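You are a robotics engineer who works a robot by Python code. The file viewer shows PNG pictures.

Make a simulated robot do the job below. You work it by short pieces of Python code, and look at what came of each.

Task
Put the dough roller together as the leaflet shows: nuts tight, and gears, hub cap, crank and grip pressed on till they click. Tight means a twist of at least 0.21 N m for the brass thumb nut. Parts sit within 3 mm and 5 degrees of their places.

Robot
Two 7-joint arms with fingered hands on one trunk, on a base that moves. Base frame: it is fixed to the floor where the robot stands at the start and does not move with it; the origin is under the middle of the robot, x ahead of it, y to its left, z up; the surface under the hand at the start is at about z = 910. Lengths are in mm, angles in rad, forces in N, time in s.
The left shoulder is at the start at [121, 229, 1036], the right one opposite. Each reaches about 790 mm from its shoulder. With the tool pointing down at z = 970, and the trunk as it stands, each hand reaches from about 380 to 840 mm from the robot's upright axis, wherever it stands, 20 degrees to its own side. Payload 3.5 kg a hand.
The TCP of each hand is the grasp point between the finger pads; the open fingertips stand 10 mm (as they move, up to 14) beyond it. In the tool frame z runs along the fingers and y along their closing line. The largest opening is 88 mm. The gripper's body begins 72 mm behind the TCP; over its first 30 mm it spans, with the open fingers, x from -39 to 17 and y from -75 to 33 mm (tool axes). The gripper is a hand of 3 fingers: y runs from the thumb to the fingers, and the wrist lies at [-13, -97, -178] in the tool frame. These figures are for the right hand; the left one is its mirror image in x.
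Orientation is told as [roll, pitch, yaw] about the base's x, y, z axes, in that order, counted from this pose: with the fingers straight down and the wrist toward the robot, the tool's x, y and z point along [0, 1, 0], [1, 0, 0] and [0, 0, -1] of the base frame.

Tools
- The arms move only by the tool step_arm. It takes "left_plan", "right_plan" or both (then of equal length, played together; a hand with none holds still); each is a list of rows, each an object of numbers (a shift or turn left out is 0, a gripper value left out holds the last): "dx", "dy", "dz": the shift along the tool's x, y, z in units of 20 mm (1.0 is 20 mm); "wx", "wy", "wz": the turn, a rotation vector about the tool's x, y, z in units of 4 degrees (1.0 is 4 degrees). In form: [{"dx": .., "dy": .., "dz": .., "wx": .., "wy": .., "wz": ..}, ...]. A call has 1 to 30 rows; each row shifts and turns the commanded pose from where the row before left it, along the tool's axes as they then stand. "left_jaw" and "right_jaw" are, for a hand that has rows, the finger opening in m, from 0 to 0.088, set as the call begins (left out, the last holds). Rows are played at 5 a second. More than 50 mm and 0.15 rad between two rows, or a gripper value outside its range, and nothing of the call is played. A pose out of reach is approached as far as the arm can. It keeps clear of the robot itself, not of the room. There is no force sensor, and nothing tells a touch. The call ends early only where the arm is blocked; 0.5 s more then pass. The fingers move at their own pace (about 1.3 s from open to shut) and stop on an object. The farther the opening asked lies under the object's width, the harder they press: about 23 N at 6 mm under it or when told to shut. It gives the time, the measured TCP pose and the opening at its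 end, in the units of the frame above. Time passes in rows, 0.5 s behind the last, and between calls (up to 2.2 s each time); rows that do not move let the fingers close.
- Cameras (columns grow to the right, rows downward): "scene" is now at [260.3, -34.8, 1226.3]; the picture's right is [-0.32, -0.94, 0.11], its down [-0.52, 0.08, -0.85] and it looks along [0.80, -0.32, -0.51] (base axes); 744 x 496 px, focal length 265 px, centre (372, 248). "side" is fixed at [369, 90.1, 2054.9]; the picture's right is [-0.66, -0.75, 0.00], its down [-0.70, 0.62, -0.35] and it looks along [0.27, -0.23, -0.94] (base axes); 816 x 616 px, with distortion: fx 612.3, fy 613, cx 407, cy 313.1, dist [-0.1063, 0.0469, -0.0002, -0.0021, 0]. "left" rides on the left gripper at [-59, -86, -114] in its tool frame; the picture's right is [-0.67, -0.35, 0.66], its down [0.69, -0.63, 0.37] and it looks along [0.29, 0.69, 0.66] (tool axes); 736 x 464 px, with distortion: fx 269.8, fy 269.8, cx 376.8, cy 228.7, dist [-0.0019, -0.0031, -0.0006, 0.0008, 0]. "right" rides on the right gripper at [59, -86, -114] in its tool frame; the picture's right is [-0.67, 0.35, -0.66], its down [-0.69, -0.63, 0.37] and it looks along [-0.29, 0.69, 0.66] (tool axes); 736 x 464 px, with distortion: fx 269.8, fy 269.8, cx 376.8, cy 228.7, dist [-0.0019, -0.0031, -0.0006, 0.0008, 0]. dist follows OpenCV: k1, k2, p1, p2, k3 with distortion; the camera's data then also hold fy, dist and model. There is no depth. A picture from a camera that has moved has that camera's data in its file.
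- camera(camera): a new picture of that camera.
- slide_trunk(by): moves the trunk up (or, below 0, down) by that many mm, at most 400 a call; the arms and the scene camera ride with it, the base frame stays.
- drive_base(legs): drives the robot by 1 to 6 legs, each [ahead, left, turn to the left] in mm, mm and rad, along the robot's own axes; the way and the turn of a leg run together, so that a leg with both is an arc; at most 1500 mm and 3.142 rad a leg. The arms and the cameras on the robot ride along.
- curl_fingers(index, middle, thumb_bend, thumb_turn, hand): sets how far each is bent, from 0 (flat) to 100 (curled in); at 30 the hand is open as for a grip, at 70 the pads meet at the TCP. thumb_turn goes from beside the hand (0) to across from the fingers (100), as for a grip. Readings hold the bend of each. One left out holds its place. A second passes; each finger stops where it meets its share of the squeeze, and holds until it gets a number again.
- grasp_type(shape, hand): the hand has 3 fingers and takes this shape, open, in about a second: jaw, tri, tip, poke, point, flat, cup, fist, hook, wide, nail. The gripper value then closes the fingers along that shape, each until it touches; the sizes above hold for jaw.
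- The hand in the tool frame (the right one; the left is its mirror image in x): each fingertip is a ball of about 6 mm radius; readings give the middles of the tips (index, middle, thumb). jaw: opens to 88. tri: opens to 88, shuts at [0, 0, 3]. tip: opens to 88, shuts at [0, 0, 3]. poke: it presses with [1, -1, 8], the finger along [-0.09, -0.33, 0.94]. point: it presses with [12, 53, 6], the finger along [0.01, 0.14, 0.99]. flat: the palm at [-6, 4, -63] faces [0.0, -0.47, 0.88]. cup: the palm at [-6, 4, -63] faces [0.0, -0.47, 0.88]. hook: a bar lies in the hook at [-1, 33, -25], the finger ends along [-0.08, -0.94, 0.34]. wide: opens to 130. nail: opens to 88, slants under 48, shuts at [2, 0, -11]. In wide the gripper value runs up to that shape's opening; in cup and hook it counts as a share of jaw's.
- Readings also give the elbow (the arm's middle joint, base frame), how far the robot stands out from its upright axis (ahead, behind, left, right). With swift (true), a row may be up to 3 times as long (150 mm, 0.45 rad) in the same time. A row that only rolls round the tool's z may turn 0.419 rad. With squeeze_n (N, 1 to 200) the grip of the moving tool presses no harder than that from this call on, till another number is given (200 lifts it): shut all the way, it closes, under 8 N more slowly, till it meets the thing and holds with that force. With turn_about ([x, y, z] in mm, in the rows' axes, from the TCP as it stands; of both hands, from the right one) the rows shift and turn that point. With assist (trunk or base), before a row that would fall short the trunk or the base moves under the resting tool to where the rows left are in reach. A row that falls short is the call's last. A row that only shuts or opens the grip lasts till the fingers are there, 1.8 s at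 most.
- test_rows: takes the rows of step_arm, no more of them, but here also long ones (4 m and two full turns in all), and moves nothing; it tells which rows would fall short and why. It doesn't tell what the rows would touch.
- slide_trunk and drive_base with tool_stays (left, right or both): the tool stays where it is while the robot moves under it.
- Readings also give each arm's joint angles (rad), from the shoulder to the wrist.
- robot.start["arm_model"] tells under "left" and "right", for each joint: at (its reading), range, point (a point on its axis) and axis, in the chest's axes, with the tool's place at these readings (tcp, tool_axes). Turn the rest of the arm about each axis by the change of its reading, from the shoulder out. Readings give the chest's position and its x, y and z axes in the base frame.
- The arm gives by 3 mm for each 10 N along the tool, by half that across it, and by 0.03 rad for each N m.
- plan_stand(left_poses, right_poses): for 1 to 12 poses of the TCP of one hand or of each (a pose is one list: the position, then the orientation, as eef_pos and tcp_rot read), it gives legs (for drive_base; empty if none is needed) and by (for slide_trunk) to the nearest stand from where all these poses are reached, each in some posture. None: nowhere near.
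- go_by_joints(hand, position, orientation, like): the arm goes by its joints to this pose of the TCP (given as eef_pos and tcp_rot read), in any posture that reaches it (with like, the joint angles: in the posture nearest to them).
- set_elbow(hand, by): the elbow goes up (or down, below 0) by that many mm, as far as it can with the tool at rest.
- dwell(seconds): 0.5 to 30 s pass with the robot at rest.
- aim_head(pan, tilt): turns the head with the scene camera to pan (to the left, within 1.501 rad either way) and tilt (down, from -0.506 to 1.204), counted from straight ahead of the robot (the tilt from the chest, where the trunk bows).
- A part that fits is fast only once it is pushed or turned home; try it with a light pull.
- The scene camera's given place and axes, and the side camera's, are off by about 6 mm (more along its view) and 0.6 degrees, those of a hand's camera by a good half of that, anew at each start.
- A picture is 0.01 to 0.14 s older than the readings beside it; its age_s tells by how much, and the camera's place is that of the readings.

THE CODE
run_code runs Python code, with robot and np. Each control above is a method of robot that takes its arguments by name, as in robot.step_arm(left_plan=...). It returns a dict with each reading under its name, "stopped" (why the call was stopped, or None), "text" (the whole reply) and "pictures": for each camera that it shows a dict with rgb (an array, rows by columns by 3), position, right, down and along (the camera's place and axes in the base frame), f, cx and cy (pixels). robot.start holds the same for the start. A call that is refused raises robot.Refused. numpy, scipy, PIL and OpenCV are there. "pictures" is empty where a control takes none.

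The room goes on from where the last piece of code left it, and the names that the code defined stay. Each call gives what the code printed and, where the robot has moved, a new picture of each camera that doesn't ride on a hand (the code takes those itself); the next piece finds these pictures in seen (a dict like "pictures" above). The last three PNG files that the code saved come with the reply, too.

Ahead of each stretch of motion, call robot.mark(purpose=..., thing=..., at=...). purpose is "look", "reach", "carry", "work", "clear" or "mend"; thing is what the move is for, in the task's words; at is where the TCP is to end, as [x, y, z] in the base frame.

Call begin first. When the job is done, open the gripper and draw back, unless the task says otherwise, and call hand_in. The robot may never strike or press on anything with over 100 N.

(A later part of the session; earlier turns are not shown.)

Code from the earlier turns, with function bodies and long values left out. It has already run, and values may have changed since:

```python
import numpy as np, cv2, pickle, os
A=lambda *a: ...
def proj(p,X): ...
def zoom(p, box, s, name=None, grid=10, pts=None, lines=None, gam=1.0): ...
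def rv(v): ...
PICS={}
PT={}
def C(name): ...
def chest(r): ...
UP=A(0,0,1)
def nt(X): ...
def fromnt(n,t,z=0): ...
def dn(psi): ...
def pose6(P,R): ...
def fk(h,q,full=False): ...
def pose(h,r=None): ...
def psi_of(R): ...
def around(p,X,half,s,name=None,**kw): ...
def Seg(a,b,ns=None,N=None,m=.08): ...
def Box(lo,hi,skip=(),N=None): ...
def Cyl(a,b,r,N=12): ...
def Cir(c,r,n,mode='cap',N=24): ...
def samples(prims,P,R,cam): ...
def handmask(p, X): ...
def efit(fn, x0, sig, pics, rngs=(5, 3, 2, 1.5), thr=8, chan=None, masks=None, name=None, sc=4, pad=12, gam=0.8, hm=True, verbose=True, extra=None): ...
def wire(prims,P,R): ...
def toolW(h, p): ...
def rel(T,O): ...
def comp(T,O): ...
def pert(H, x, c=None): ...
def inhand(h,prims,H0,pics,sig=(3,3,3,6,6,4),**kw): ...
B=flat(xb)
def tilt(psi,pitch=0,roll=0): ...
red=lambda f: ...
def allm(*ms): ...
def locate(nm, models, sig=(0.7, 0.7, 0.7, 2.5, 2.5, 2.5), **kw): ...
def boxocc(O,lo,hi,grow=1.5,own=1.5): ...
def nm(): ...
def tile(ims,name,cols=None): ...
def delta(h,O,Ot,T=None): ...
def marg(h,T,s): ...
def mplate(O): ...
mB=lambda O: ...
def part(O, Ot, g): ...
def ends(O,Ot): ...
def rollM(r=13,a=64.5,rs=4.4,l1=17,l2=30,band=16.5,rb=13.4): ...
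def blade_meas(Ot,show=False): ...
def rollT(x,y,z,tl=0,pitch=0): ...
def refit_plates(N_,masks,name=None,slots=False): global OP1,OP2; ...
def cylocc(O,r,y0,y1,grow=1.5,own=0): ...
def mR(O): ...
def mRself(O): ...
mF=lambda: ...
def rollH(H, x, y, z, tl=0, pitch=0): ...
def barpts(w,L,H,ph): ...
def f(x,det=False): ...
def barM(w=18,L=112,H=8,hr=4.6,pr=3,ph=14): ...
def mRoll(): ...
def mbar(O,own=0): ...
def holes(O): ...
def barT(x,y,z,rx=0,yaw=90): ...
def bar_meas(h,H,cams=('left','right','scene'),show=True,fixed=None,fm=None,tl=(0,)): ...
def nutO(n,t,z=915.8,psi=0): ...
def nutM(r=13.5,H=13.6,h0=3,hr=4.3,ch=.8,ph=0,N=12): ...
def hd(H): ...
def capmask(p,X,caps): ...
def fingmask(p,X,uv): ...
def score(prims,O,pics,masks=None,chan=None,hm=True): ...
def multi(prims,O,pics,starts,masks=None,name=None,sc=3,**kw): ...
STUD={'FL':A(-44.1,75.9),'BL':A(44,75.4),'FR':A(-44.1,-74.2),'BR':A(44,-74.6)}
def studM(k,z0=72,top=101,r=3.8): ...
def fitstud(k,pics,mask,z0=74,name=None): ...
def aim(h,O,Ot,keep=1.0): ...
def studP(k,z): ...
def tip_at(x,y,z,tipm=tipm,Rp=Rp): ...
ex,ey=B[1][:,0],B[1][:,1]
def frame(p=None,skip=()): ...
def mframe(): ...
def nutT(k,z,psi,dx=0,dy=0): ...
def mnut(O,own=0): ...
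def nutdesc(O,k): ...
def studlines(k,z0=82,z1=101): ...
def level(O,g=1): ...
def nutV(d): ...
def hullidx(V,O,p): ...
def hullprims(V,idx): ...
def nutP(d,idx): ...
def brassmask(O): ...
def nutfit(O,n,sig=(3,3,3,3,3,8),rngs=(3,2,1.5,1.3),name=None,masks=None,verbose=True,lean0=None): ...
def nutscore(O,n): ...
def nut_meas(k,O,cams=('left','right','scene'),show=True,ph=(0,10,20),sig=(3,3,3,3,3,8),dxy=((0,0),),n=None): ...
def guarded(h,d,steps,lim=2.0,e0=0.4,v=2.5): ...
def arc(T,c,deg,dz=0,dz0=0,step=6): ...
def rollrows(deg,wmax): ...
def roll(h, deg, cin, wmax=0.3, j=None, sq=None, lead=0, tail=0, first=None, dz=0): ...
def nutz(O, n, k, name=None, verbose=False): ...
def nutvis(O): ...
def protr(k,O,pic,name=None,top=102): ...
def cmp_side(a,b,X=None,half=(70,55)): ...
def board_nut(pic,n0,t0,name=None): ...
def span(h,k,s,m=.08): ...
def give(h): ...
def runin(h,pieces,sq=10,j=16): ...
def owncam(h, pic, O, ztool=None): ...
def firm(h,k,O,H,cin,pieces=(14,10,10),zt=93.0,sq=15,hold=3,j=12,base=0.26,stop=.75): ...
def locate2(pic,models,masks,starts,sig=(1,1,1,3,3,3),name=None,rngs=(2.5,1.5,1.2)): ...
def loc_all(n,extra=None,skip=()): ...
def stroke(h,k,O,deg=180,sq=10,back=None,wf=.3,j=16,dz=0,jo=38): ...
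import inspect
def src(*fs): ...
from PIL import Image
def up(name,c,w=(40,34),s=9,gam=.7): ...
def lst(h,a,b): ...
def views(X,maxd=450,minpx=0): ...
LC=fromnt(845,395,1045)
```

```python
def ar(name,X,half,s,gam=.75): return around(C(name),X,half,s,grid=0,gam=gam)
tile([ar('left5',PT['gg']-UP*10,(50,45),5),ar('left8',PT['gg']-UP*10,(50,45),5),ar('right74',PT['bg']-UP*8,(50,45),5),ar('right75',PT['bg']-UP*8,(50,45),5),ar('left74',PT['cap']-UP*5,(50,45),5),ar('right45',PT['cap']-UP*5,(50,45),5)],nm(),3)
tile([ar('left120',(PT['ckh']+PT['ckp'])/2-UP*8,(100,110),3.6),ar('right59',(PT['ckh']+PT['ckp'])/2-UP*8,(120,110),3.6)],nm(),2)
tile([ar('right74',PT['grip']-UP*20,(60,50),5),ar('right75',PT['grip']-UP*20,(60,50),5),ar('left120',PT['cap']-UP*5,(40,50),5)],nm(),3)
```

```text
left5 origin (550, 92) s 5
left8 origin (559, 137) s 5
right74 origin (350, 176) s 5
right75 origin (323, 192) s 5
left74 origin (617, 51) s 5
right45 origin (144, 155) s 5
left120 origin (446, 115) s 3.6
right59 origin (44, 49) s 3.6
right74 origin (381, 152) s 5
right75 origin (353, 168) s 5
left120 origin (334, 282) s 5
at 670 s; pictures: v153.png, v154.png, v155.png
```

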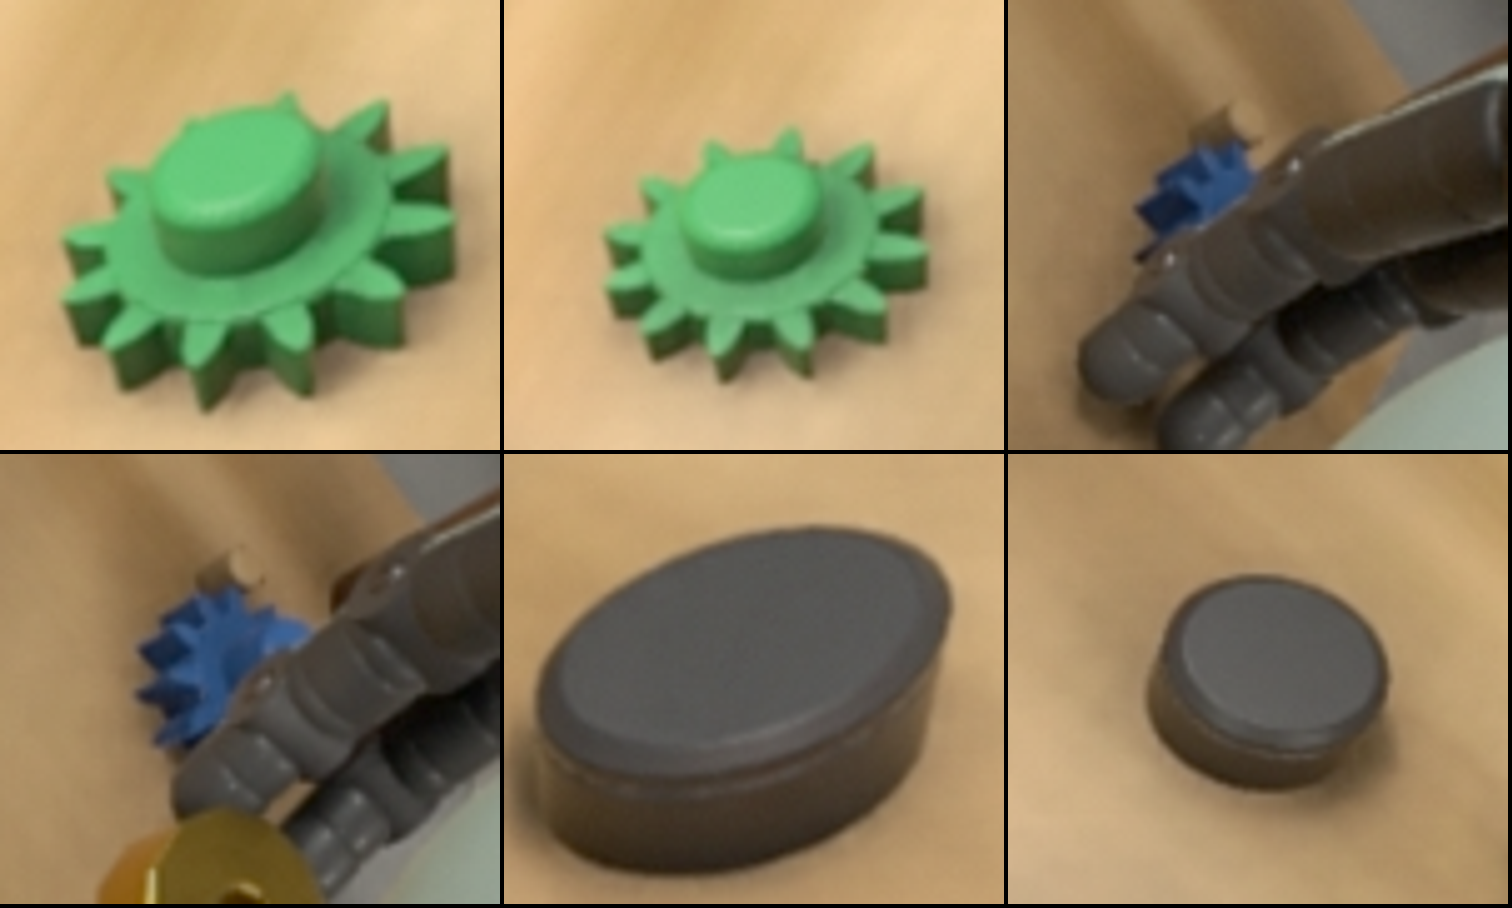

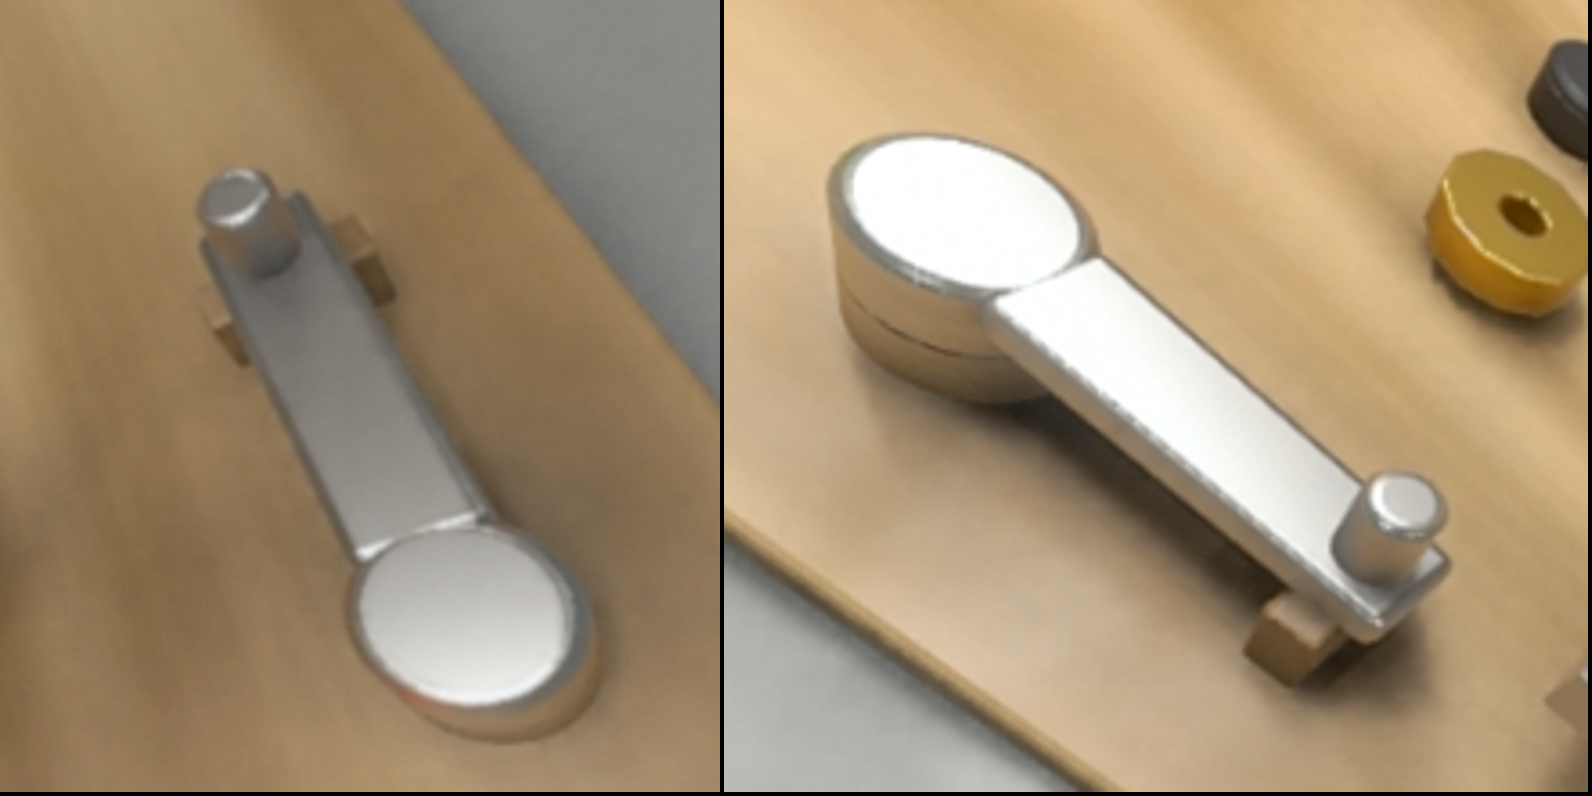

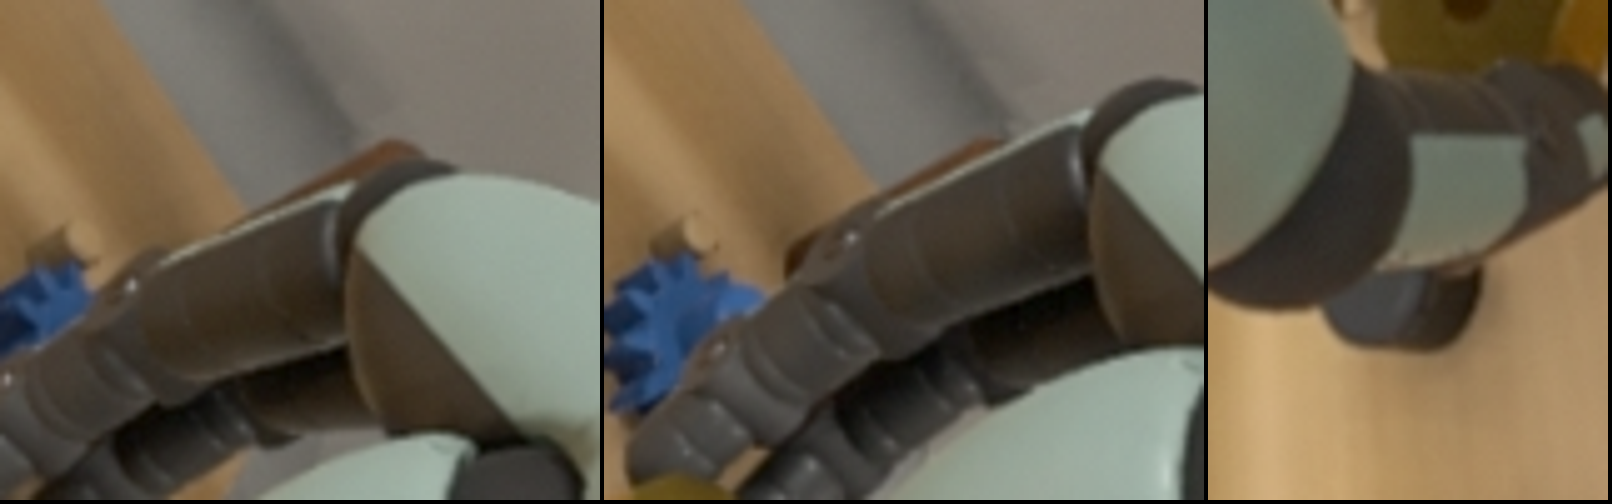

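```python
import cv2
TLc,TRc,BRc=PT['fTL'],PT['fTR'],PT['fBR']
def leaf(name,u0,u1,v0,v1,s=5,gam=.9):
    p=C(name); U=TRc-TLc; V=BRc-TRc; W_=np.linalg.norm(U); H_=np.linalg.norm(V)
    us=np.arange(u0*W_,u1*W_,1/s)/W_; vs=np.arange(v0*H_,v1*H_,1/s)/H_
    X=TLc+us[None,:,None]*U+vs[:,None,None]*V; px=proj(p,X.reshape(-1,3)).reshape(len(vs),len(us),2).astype(np.float32)
    im=cv2.remap(p['rgb'],px[...,0],px[...,1],cv2.INTER_CUBIC); return (255*(im/255.)**gam).astype(np.uint8)
def lp(u,v): return TLc+u*(TRc-TLc)+v*(BRc-TRc)
for nm_,(u,v) in dict(s8=(.5,.55),s9=(.7,.55),s10=(.9,.55),top=(.8,.85),fin=(.45,.85),s11=(.1,.85)).items(): print(nm_,views(lp(u,v),330)[:22])
```

```text
s8 [(195, 'right128', [301.0, 74.0]), (195, 'right130', [299.0, 71.0]), (196, 'right134', [302.0, 71.0]), (197, 'right124', [298.0, 78.0]), (197, 'right132', [303.0, 71.0]), (197, 'right138', [307.0, 76.0]), (198, 'right126', [302.0, 75.0]), (198, 'right136', [300.0, 72.0]), (226, 'right140', [510.0, 437.0]), (226, 'right147', [512.0, 443.0]), (229, 'right146', [517.0, 445.0]), (232, 'right139', [509.0, 439.0]), (235, 'right143', [515.0, 403.0]), (238, 'right144', [517.0, 401.0]), (238, 'right148', [513.0, 393.0]), (245, 'right141', [506.0, 333.0]), (245, 'right149', [511.0, 359.0]), (249, 'right142', [497.0, 290.0]), (250, 'right150', [505.0, 326.0]), (253, 'right145', [510.0, 330.0]), (254, 'right151', [500.0, 296.0]), (257, 'right152', [494.0, 273.0])]
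s9 [(233, 'right142', [518.0, 413.0]), (240, 'right128', [396.0, 118.0]), (240, 'right130', [394.0, 118.0]), (240, 'right151', [522.0, 418.0]), (241, 'right124', [392.0, 122.0]), (241, 'right134', [396.0, 117.0]), (242, 'right126', [395.0, 119.0]), (242, 'right132', [396.0, 117.0]), (242, 'right136', [394.0, 118.0]), (243, 'right138', [399.0, 120.0]), (249, 'right152', [522.0, 385.0]), (275, 'left83', [158.0, 352.0]), (277, 'left84', [158.0, 345.0]), (278, 'left25', [168.0, 327.0]), (288, 'left53', [451.0, 50.0]), (290, 'left55', [445.0, 51.0]), (291, 'left54', [443.0, 51.0]), (291, 'left81', [233.0, 340.0]), (293, 'left24', [236.0, 335.0]), (294, 'left79', [238.0, 341.0]), (295, 'left80', [238.0, 340.0]), (296, 'left56', [453.0, 64.0])]
s10 [(284, 'right53', [461.0, 270.0]), (284, 'right54', [461.0, 270.0]), (284, 'right55', [461.0, 270.0]), (284, 'right57', [461.0, 270.0]), (285, 'right56', [461.0, 270.0]), (289, 'right78', [452.0, 272.0]), (289, 'right79', [452.0, 272.0]), (289, 'right80', [452.0, 272.0]), (289, 'right81', [452.0, 272.0]), (289, 'right83', [451.0, 272.0]), (290, 'right60', [456.0, 274.0]), (290, 'right62', [456.0, 274.0]), (290, 'right63', [457.0, 274.0]), (290, 'right65', [456.0, 273.0]), (290, 'right77', [451.0, 272.0]), (290, 'right82', [451.0, 272.0]), (290, 'right84', [451.0, 272.0]), (291, 'right61', [456.0, 274.0]), (291, 'right64', [457.0, 274.0]), (301, 'right130', [449.0, 145.0]), (302, 'right128', [452.0, 145.0]), (302, 'right134', [451.0, 144.0])]
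top [(263, 'right152', [407.0, 453.0]), (288, 'left53', [571.0, 81.0]), (288, 'left56', [569.0, 96.0]), (289, 'left55', [559.0, 89.0]), (289, 'left57', [567.0, 98.0]), (289, 'right130', [379.0, 211.0]), (290, 'left54', [558.0, 84.0]), (290, 'right128', [382.0, 211.0]), (290, 'right134', [382.0, 210.0]), (291, 'right136', [380.0, 211.0]), (292, 'left25', [287.0, 278.0]), (292, 'right124', [378.0, 214.0]), (292, 'right126', [381.0, 211.0]), (292, 'right132', [381.0, 210.0]), (292, 'right138', [384.0, 212.0]), (292, 'right53', [364.0, 264.0]), (292, 'right54', [364.0, 264.0]), (292, 'right55', [364.0, 264.0]), (292, 'right56', [364.0, 264.0]), (292, 'right57', [364.0, 264.0]), (299, 'left83', [257.0, 265.0]), (302, 'left61', [515.0, 43.0])]
fin [(216, 'right130', [228.0, 190.0]), (217, 'right128', [231.0, 192.0]), (217, 'right134', [231.0, 190.0]), (218, 'right132', [232.0, 189.0]), (218, 'right136', [229.0, 190.0]), (218, 'right138', [237.0, 192.0]), (219, 'right124', [228.0, 195.0]), (219, 'right126', [232.0, 192.0]), (247, 'right129', [383.0, 416.0]), (247, 'right131', [383.0, 415.0]), (247, 'right133', [381.0, 416.0]), (247, 'right135', [381.0, 416.0]), (247, 'right137', [382.0, 418.0]), (249, 'right127', [380.0, 416.0]), (250, 'right125', [379.0, 416.0]), (251, 'right123', [381.0, 413.0]), (252, 'right43', [401.0, 232.0]), (255, 'right10', [450.0, 189.0]), (256, 'right11', [454.0, 185.0]), (258, 'right140', [400.0, 358.0]), (259, 'right147', [401.0, 362.0]), (260, 'right146', [405.0, 363.0])]
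s11 [(234, 'left181', [380.0, 446.0]), (235, 'left173', [472.0, 168.0]), (236, 'left175', [473.0, 169.0]), (237, 'left165', [474.0, 170.0]), (237, 'left167', [474.0, 172.0]), (237, 'left186', [369.0, 432.0]), (239, 'left169', [474.0, 171.0]), (239, 'left171', [473.0, 171.0]), (240, 'left163', [472.0, 172.0]), (242, 'left161', [478.0, 180.0]), (242, 'left180', [364.0, 425.0]), (244, 'left185', [356.0, 409.0]), (249, 'right43', [289.0, 97.0]), (250, 'left160', [485.0, 186.0]), (250, 'left179', [351.0, 396.0]), (254, 'left158', [481.0, 185.0]), (254, 'right10', [341.0, 42.0]), (255, 'right11', [345.0, 38.0]), (256, 'left159', [487.0, 191.0]), (256, 'left184', [342.0, 366.0]), (260, 'left183', [342.0, 364.0]), (264, 'left177', [337.0, 340.0])]
at 670 s; pictures: none, as the robot has not moved
```

```python
Image.fromarray(leaf('right128',.36,1.02,.36,1.02,5.5)).save('lf1.png')
Image.fromarray(leaf('left83',.36,1.02,.36,1.02,5.5)).save('lf2.png')
Image.fromarray(leaf('left53',.36,1.02,.36,1.02,5.5)).save('lf3.png')
```

```text
at 670 s; pictures: lf1.png, lf2.png, lf3.png
```

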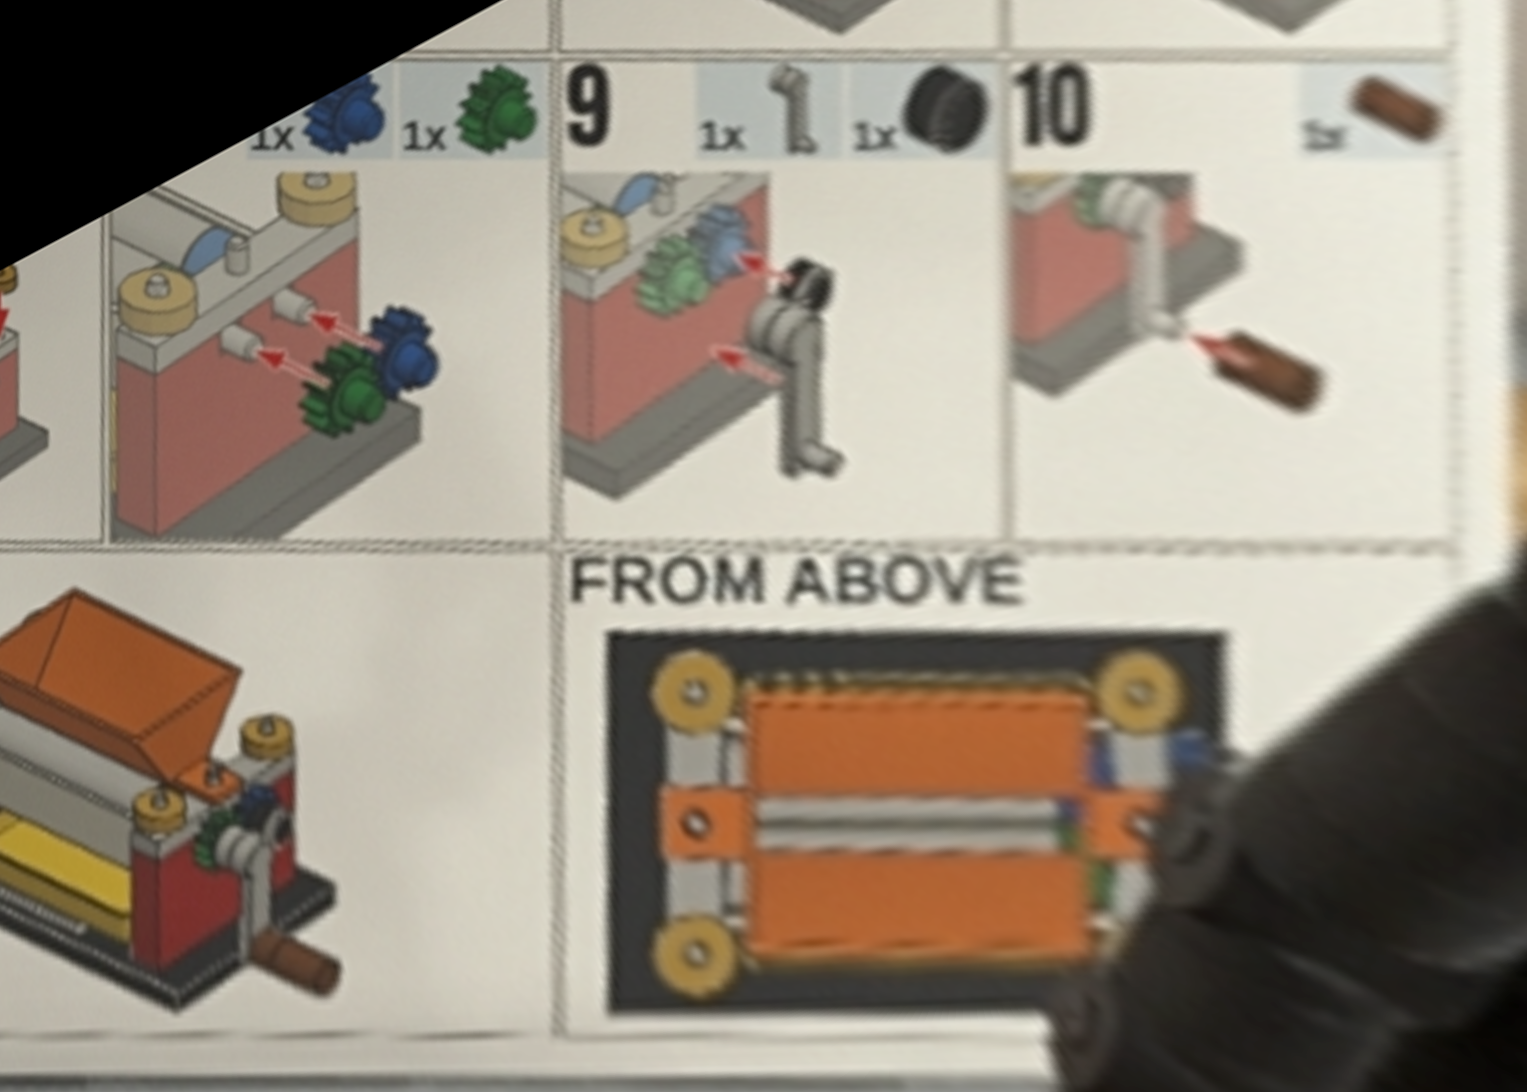

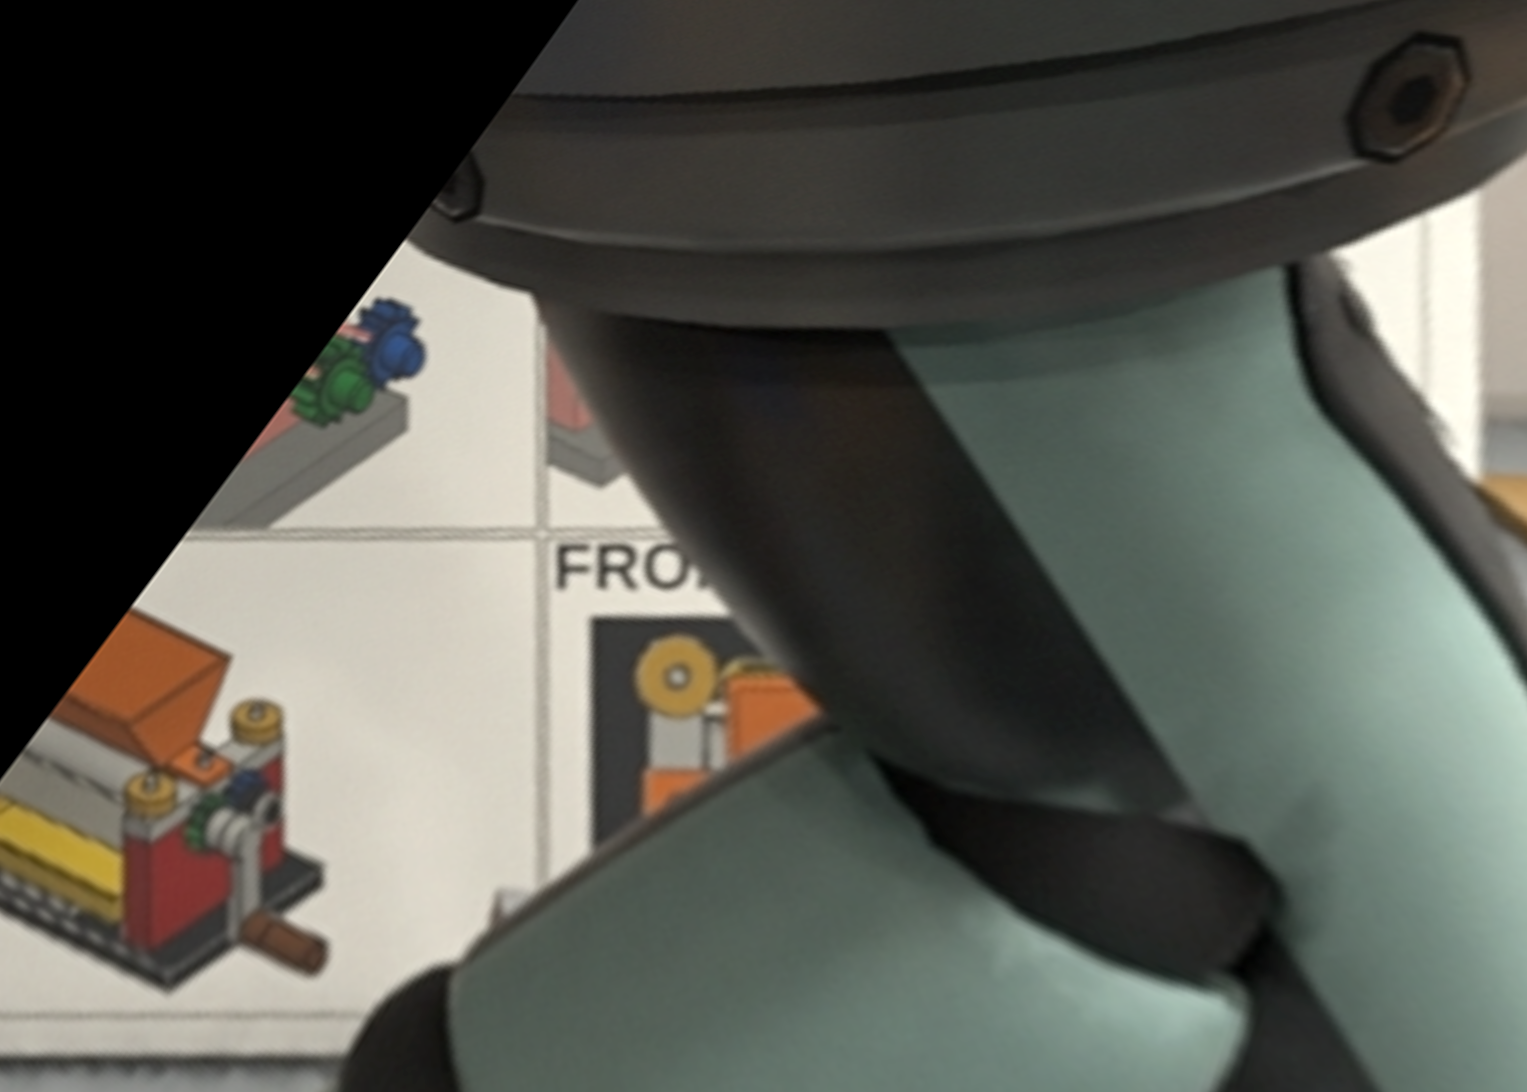

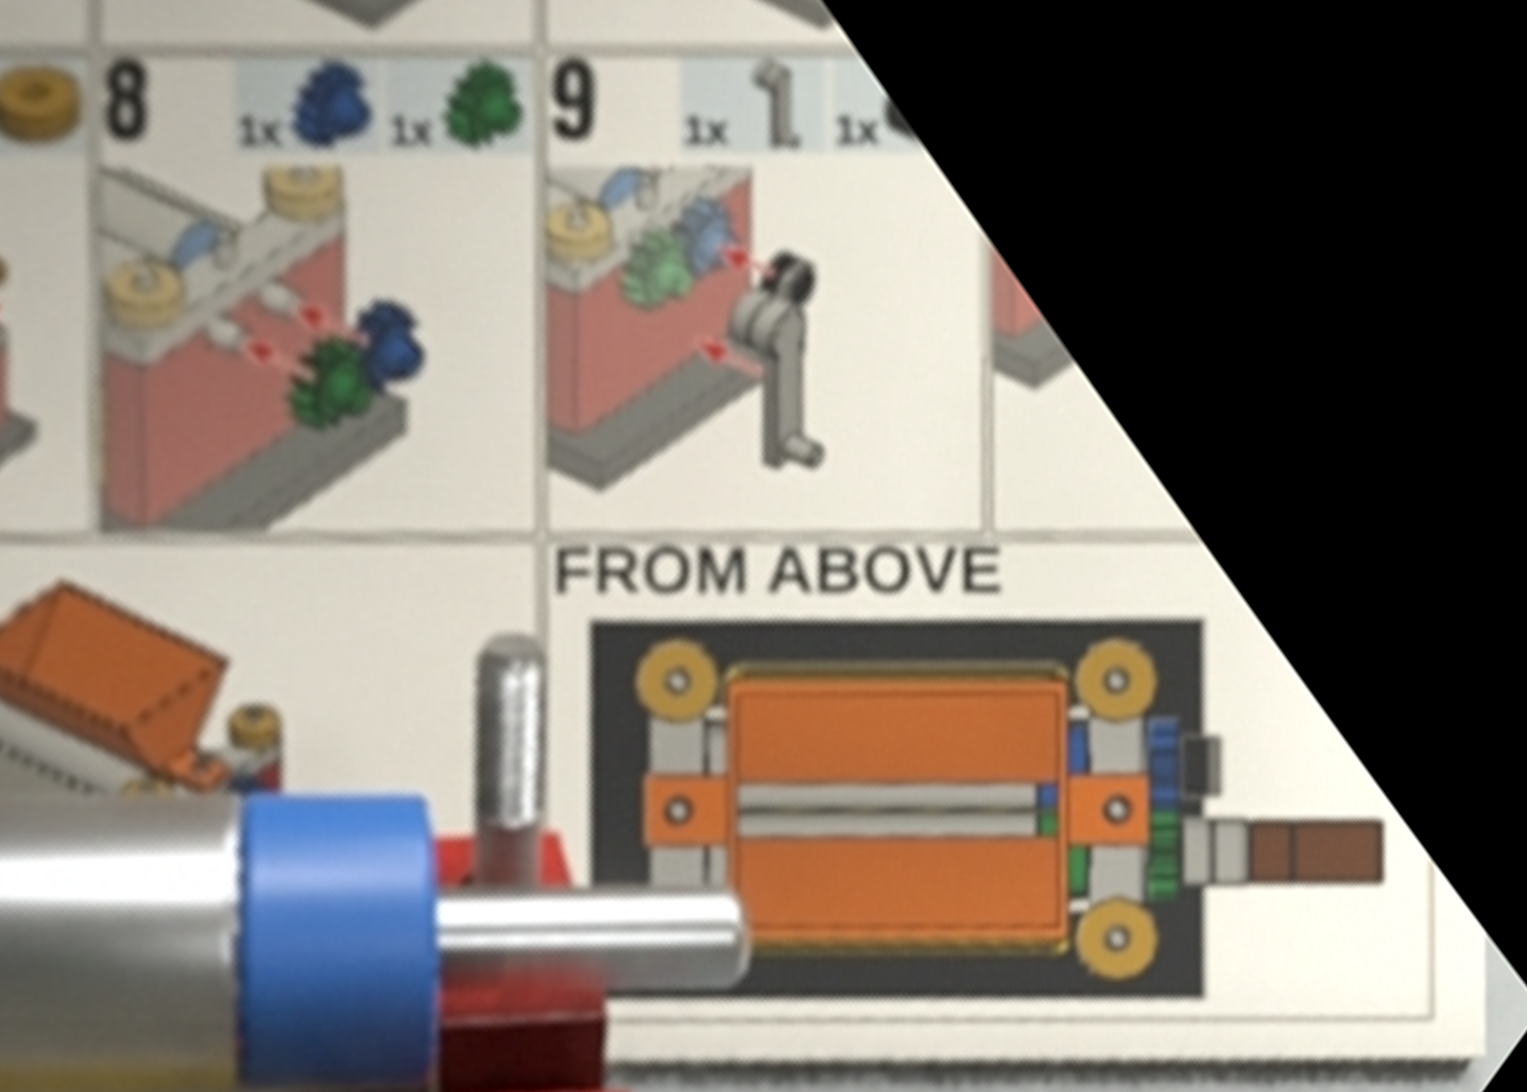

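```python
print(ex.round(3),ey.round(3),nt(ex).round(3),nt(ey).round(3))
def side(gam,el=0):
    # tool z along +y of the assembly (pressing from the right); gam=0 thumb toward the robot, 90 thumb up; el: fingers dipped by el degrees
    g=np.radians(gam); z=ey.copy(); y=ex*np.cos(g)-UP*np.sin(g); R=np.c_[np.cross(y,z),y,z]
    return rv(-ex*np.radians(el))@R
def Bp(x,y,z): return B[0]+B[1]@A(x,y,z)
print(side(0).round(2), side(0,20)[:,2].round(2))
for s in [(158,319,8),(170,200,0),(180,130,0),(190,100,0),(190,60,0),(190,100,-10),(190,60,10),(200,20,0)]:
    a=[float(marg('right',(Bp(0,-105,64.4),side(g)),s)) for g in(0,20,45,70,90)]
    b=[max((float(marg('right',(PT[q]*A(1,1,0)+UP*935,dn(ps)),s)),ps) for ps in(-60,-30,0,30)) for q in('gg','bg','cap','ckh','grip')]
    print(s,a,b)
```

```text
[ 0.95 -0.32 -0.  ] [0.32 0.95 0.  ] [ 1.    0.05 -0.  ] [-0.05  1.    0.  ]
[[ 0.    0.95  0.32]
 [ 0.   -0.32  0.95]
 [ 1.    0.    0.  ]] [ 0.3   0.89 -0.34]
(158, 319, 8) [0.54, 0.42, 0.31, 0.58, 0.4] [(0.47, 30), (-137.0, -30), (0.88, -60), (0.43, -60), (-205.0, -30)]
(170, 200, 0) [0.58, 0.41, 0.25, 0.49, 0.49] [(0.34, 30), (-48.0, -60), (0.77, 0), (0.45, 30), (-118.0, -60)]
(180, 130, 0) [0.52, 0.39, 0.23, 0.52, 0.43] [(0.22, 30), (0.7, -30), (0.77, 30), (0.26, 30), (-54.0, -60)]
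(190, 100, 0) [0.49, 0.38, 0.22, 0.54, 0.41] [(0.16, 30), (0.93, -30), (0.67, 30), (0.18, 30), (-6.0, -30)]
(190, 60, 0) [0.38, 0.36, 0.22, 0.47, 0.4] [(0.16, 30), (1.06, -30), (0.62, 30), (0.13, 30), (0.56, -30)]
(190, 100, -10) [0.33, 0.4, 0.29, 0.52, 0.46] [(0.32, 30), (0.52, -30), (0.85, 30), (0.31, 30), (-62.0, -30)]
(190, 60, 10) [0.4, 0.32, 0.18, 0.42, 0.35] [(0.02, 30), (1.06, -60), (0.48, 30), (0.02, 30), (0.91, -30)]
(200, 20, 0) [0.25, 0.3, 0.2, 0.42, 0.39] [(0.13, 30), (1.08, -30), (0.55, 30), (0.06, 30), (0.85, -30)]
at 670 s; pictures: none, as the robot has not moved
```

```python
def rolled(psi,al):  # tool turned about its y so that the camera side goes down
    R=dn(psi); return R@rv([0,-np.radians(al),0]) if (R@rv([0,-np.radians(al),0]))[2,0]<0 else R@rv([0,np.radians(al),0])
print(nt(rolled(0,30)[:,2]).round(2))
def tab(s):
    f=lambda T,h='right':float(marg(h,T,s))
    a=[f((Bp(-14.5,-105,64.4),side(g,e))) for g,e in((0,0),(0,12),(30,0),(80,0))]+[f((Bp(-14.5,-150,9.4),side(0,30)))]
    b=[f((fromnt(615,-102,935),dn(20))),f((fromnt(846,-401,935),dn(-40))),f((fromnt(718,-201,930),dn(0))),f((fromnt(597,-184,935),rolled(-4,12))),f((fromnt(891,-417,950),rolled(-20,30))),f((fromnt(891,-417,990),rolled(-20,30)))]
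    c=[f((fromnt(660,400,1048),tilt(p,0)),'left') for p in(0,-20)]
    print(s,'press',a,'pick',b,'view',c)
for s in [(158,319,8),(170,140,-5),(175,120,-5),(175,100,-8),(180,80,-8),(170,80,-5),(160,80,-3),(160,50,-3),(150,50,0),(180,100,-15)]: tab(s)
```

```text
[ 0.   -0.5  -0.87]
(158, 319, 8) press [0.48, 0.41, 0.33, 0.58, 0.39] pick [0.48, -139.0, 0.76, 0.4, -211.0, -209.0] view [0.67, 0.66]
(170, 140, -5) press [0.55, 0.51, 0.36, 0.5, 0.58] pick [0.29, -16.0, 0.75, 0.2, -74.0, -72.0] view [0.28, 0.34]
(175, 120, -5) press [0.49, 0.5, 0.36, 0.48, 0.57] pick [0.26, 0.39, 0.7, 0.17, -56.0, -56.0] view [0.27, 0.34]
(175, 100, -8) press [0.37, 0.47, 0.37, 0.51, 0.59] pick [0.31, 0.27, 0.74, 0.2, -66.0, -60.0] view [0.25, 0.33]
(180, 80, -8) press [0.31, 0.41, 0.36, 0.49, 0.56] pick [0.29, 0.57, 0.7, 0.18, -53.0, -48.0] view [0.26, 0.35]
(170, 80, -5) press [0.36, 0.46, 0.35, 0.49, 0.56] pick [0.28, 0.6, 0.69, 0.17, -40.0, -47.0] view [0.33, 0.42]
(160, 80, -3) press [0.39, 0.47, 0.34, 0.49, 0.56] pick [0.28, 0.56, 0.7, 0.18, -47.0, -50.0] view [0.4, 0.48]
(160, 50, -3) press [0.29, 0.4, 0.33, 0.48, 0.55] pick [0.29, 0.7, 0.68, 0.19, -35.0, -41.0] view [0.44, 0.54]
(150, 50, 0) press [0.34, 0.45, 0.32, 0.5, 0.54] pick [0.28, 0.71, 0.68, 0.18, -37.0, -41.0] view [0.52, 0.62]
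(180, 100, -15) press [0.25, 0.34, 0.34, 0.38, 0.48] pick [0.4, -40.0, 0.85, 0.3, -90.0, -86.0] view [0.16, 0.24]
at 670 s; pictures: none, as the robot has not moved
```

```python
for s in [(170,100,-3),(185,60,0),(190,20,0),(190,-20,0),(200,0,10)]:
    print(s)
    for al in(20,30):
        print('  grip al',al,[(ps,float(marg('right',(fromnt(891,-417,950),rolled(ps,al)),s))) for ps in(-80,-60,-40,-20,0,20,40,60)])
    print('  crank',[(al,float(marg('right',(fromnt(597,-184,935),rolled(-4,al)),s))) for al in(1,6,12)],'press',[float(marg('right',(Bp(-14.5,y_,z_),side(0,e)),s)) for y_,z_,e in((-105,64,0),(-105,64,12),(-150,9,30))])
```

```text
(170, 100, -3)
  grip al 20 [(-80, -147.0), (-60, -98.0), (-40, -64.0), (-20, -49.0), (0, -44.0), (20, -50.0), (40, -77.0), (60, -103.0)]
  grip al 30 [(-80, -163.0), (-60, -129.0), (-40, -77.0), (-20, -43.0), (0, -40.0), (20, -17.0), (40, -45.0), (60, -71.0)]
  crank [(1, 0.15), (6, 0.15), (12, 0.15)] press [0.45, 0.48, 0.55]
(185, 60, 0)
  grip al 20 [(-80, -112.0), (-60, -61.0), (-40, -24.0), (-20, 0.43), (0, 0.65), (20, 0.6), (40, -7.0), (60, -48.0)]
  grip al 30 [(-80, -161.0), (-60, -91.0), (-40, -39.0), (-20, 0.34), (0, 0.76), (20, 0.83), (40, 0.67), (60, -10.0)]
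  crank [(1, 0.03), (6, 0.04), (12, 0.04)] press [0.38, 0.43, 0.5]
(190, 20, 0)
  grip al 20 [(-80, -102.0), (-60, -49.0), (-40, -7.0), (-20, 0.69), (0, 0.85), (20, 0.84), (40, 0.58), (60, -18.0)]
  grip al 30 [(-80, -156.0), (-60, -81.0), (-40, -27.0), (-20, 0.62), (0, 0.92), (20, 1.0), (40, 0.89), (60, 0.4)]
  crank [(1, 0.02), (6, 0.03), (12, 0.05)] press [0.25, 0.36, 0.49]
(190, -20, 0)
  grip al 20 [(-80, -101.0), (-60, -45.0), (-40, 0.17), (-20, 0.78), (0, 0.95), (20, 0.96), (40, 0.71), (60, 0.38)]
  grip al 30 [(-80, -159.0), (-60, -79.0), (-40, -22.0), (-20, 0.7), (0, 0.99), (20, 1.09), (40, 1.04), (60, 0.5)]
  crank [(1, 0.04), (6, 0.06), (12, 0.09)] press [0.1, 0.23, 0.39]
(200, 0, 10)
  grip al 20 [(-80, -49.0), (-60, 0.49), (-40, 0.93), (-20, 1.07), (0, 1.08), (20, 1.08), (40, 0.67), (60, 0.3)]
  grip al 30 [(-80, -101.0), (-60, -28.0), (-40, 0.77), (-20, 1.07), (0, 1.07), (20, 1.08), (40, 1.06), (60, 0.4)]
  crank [(1, -45.0), (6, -40.0), (12, -33.0)] press [0.35, 0.36, 0.41]
at 670 s; pictures: none, as the robot has not moved
```

```python
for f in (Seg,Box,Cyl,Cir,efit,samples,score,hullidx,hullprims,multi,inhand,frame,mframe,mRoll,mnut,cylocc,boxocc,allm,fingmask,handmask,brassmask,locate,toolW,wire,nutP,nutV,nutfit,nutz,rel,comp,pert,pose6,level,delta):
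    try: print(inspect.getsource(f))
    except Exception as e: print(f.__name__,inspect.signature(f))
print(Seg(A(0,0,0),A(1,0,0))); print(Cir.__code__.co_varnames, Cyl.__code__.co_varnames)
```

```text
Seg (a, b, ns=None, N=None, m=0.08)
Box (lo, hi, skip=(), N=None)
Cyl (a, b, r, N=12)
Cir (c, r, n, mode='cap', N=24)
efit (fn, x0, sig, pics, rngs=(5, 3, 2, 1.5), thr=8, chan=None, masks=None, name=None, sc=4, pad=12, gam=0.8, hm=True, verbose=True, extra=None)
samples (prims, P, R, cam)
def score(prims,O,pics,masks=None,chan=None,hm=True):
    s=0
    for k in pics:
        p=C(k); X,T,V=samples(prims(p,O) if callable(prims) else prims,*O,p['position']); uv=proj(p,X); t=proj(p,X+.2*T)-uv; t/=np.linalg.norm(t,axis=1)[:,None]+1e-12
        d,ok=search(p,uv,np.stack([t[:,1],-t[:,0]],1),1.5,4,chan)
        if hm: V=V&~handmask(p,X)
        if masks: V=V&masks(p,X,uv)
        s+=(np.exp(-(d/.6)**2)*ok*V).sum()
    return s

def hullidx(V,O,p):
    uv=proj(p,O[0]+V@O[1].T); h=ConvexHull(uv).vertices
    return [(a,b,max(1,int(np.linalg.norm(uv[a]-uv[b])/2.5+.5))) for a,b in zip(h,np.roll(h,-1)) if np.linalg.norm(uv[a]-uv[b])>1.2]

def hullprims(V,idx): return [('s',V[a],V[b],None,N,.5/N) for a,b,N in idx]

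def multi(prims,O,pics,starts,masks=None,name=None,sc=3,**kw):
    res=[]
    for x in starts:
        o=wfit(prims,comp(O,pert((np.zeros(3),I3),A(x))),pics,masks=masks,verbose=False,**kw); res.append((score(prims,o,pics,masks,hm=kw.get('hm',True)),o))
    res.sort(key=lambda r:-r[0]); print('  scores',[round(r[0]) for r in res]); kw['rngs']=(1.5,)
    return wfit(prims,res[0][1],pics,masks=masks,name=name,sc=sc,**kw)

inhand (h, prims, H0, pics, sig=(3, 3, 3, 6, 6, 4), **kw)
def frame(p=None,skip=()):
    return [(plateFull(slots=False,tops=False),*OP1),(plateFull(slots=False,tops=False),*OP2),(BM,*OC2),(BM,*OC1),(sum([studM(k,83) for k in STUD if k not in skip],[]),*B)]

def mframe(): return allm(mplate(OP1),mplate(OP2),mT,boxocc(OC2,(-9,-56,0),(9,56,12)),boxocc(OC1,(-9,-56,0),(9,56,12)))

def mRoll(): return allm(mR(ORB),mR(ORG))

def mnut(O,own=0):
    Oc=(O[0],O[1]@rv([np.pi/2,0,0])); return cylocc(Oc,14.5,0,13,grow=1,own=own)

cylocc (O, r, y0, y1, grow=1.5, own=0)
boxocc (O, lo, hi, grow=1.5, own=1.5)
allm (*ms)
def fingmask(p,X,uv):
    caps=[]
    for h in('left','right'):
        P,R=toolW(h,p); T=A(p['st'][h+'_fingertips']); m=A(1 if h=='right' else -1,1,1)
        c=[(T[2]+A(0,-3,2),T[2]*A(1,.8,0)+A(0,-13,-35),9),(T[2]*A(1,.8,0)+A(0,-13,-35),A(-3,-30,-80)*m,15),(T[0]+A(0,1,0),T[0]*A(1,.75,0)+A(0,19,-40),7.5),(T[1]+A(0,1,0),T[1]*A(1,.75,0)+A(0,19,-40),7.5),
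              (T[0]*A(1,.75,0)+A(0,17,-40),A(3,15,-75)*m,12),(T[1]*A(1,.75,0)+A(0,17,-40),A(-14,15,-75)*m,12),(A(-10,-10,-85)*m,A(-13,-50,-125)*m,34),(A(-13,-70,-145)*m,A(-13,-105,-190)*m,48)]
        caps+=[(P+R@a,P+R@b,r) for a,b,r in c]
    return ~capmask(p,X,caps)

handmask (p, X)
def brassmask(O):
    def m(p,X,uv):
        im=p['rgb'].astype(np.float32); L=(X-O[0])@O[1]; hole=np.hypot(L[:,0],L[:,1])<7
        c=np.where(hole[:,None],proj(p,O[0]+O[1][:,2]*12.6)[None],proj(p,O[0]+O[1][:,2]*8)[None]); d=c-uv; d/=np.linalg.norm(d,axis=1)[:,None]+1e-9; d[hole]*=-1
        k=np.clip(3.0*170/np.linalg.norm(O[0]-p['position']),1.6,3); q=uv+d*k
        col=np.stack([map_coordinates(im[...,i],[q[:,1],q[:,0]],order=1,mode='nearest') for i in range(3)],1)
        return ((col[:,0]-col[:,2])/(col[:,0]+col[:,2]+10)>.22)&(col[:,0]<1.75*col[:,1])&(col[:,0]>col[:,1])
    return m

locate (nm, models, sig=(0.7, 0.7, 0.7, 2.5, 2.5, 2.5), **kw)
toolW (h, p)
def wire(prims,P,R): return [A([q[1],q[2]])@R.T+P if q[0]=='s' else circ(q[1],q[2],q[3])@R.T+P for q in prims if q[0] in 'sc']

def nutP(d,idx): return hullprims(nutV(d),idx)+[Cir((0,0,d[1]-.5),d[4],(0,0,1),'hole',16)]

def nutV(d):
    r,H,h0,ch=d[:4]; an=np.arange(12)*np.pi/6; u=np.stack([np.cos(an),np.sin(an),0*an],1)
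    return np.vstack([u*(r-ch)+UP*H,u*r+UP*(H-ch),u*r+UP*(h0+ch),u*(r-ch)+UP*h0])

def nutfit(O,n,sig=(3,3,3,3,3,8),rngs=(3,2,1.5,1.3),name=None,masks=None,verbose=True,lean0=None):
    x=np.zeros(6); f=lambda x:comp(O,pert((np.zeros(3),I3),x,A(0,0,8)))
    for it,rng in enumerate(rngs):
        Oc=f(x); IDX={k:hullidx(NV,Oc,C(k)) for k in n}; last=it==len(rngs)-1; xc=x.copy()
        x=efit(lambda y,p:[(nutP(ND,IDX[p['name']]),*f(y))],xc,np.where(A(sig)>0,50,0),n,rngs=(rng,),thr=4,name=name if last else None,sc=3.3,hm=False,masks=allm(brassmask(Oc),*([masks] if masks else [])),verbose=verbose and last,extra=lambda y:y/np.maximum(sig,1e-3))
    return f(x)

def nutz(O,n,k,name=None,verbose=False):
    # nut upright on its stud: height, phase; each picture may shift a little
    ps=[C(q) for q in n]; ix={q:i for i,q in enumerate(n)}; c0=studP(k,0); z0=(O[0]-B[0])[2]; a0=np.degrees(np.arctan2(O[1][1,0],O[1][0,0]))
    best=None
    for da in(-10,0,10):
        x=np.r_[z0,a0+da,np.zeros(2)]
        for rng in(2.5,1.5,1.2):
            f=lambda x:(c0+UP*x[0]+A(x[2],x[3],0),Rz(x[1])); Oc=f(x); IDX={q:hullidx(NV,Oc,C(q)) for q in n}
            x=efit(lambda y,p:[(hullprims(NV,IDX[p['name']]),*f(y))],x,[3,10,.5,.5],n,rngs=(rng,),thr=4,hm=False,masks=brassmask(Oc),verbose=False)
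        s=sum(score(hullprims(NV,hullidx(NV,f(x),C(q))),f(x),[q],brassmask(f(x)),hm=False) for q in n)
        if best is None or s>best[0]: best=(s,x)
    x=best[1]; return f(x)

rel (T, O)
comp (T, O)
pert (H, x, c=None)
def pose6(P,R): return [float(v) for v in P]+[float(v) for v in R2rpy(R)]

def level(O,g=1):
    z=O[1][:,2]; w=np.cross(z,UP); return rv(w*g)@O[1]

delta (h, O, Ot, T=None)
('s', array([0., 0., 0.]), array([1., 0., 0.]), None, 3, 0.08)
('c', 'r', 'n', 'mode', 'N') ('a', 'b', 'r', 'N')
at 670 s; pictures: none, as the robot has not moved
```

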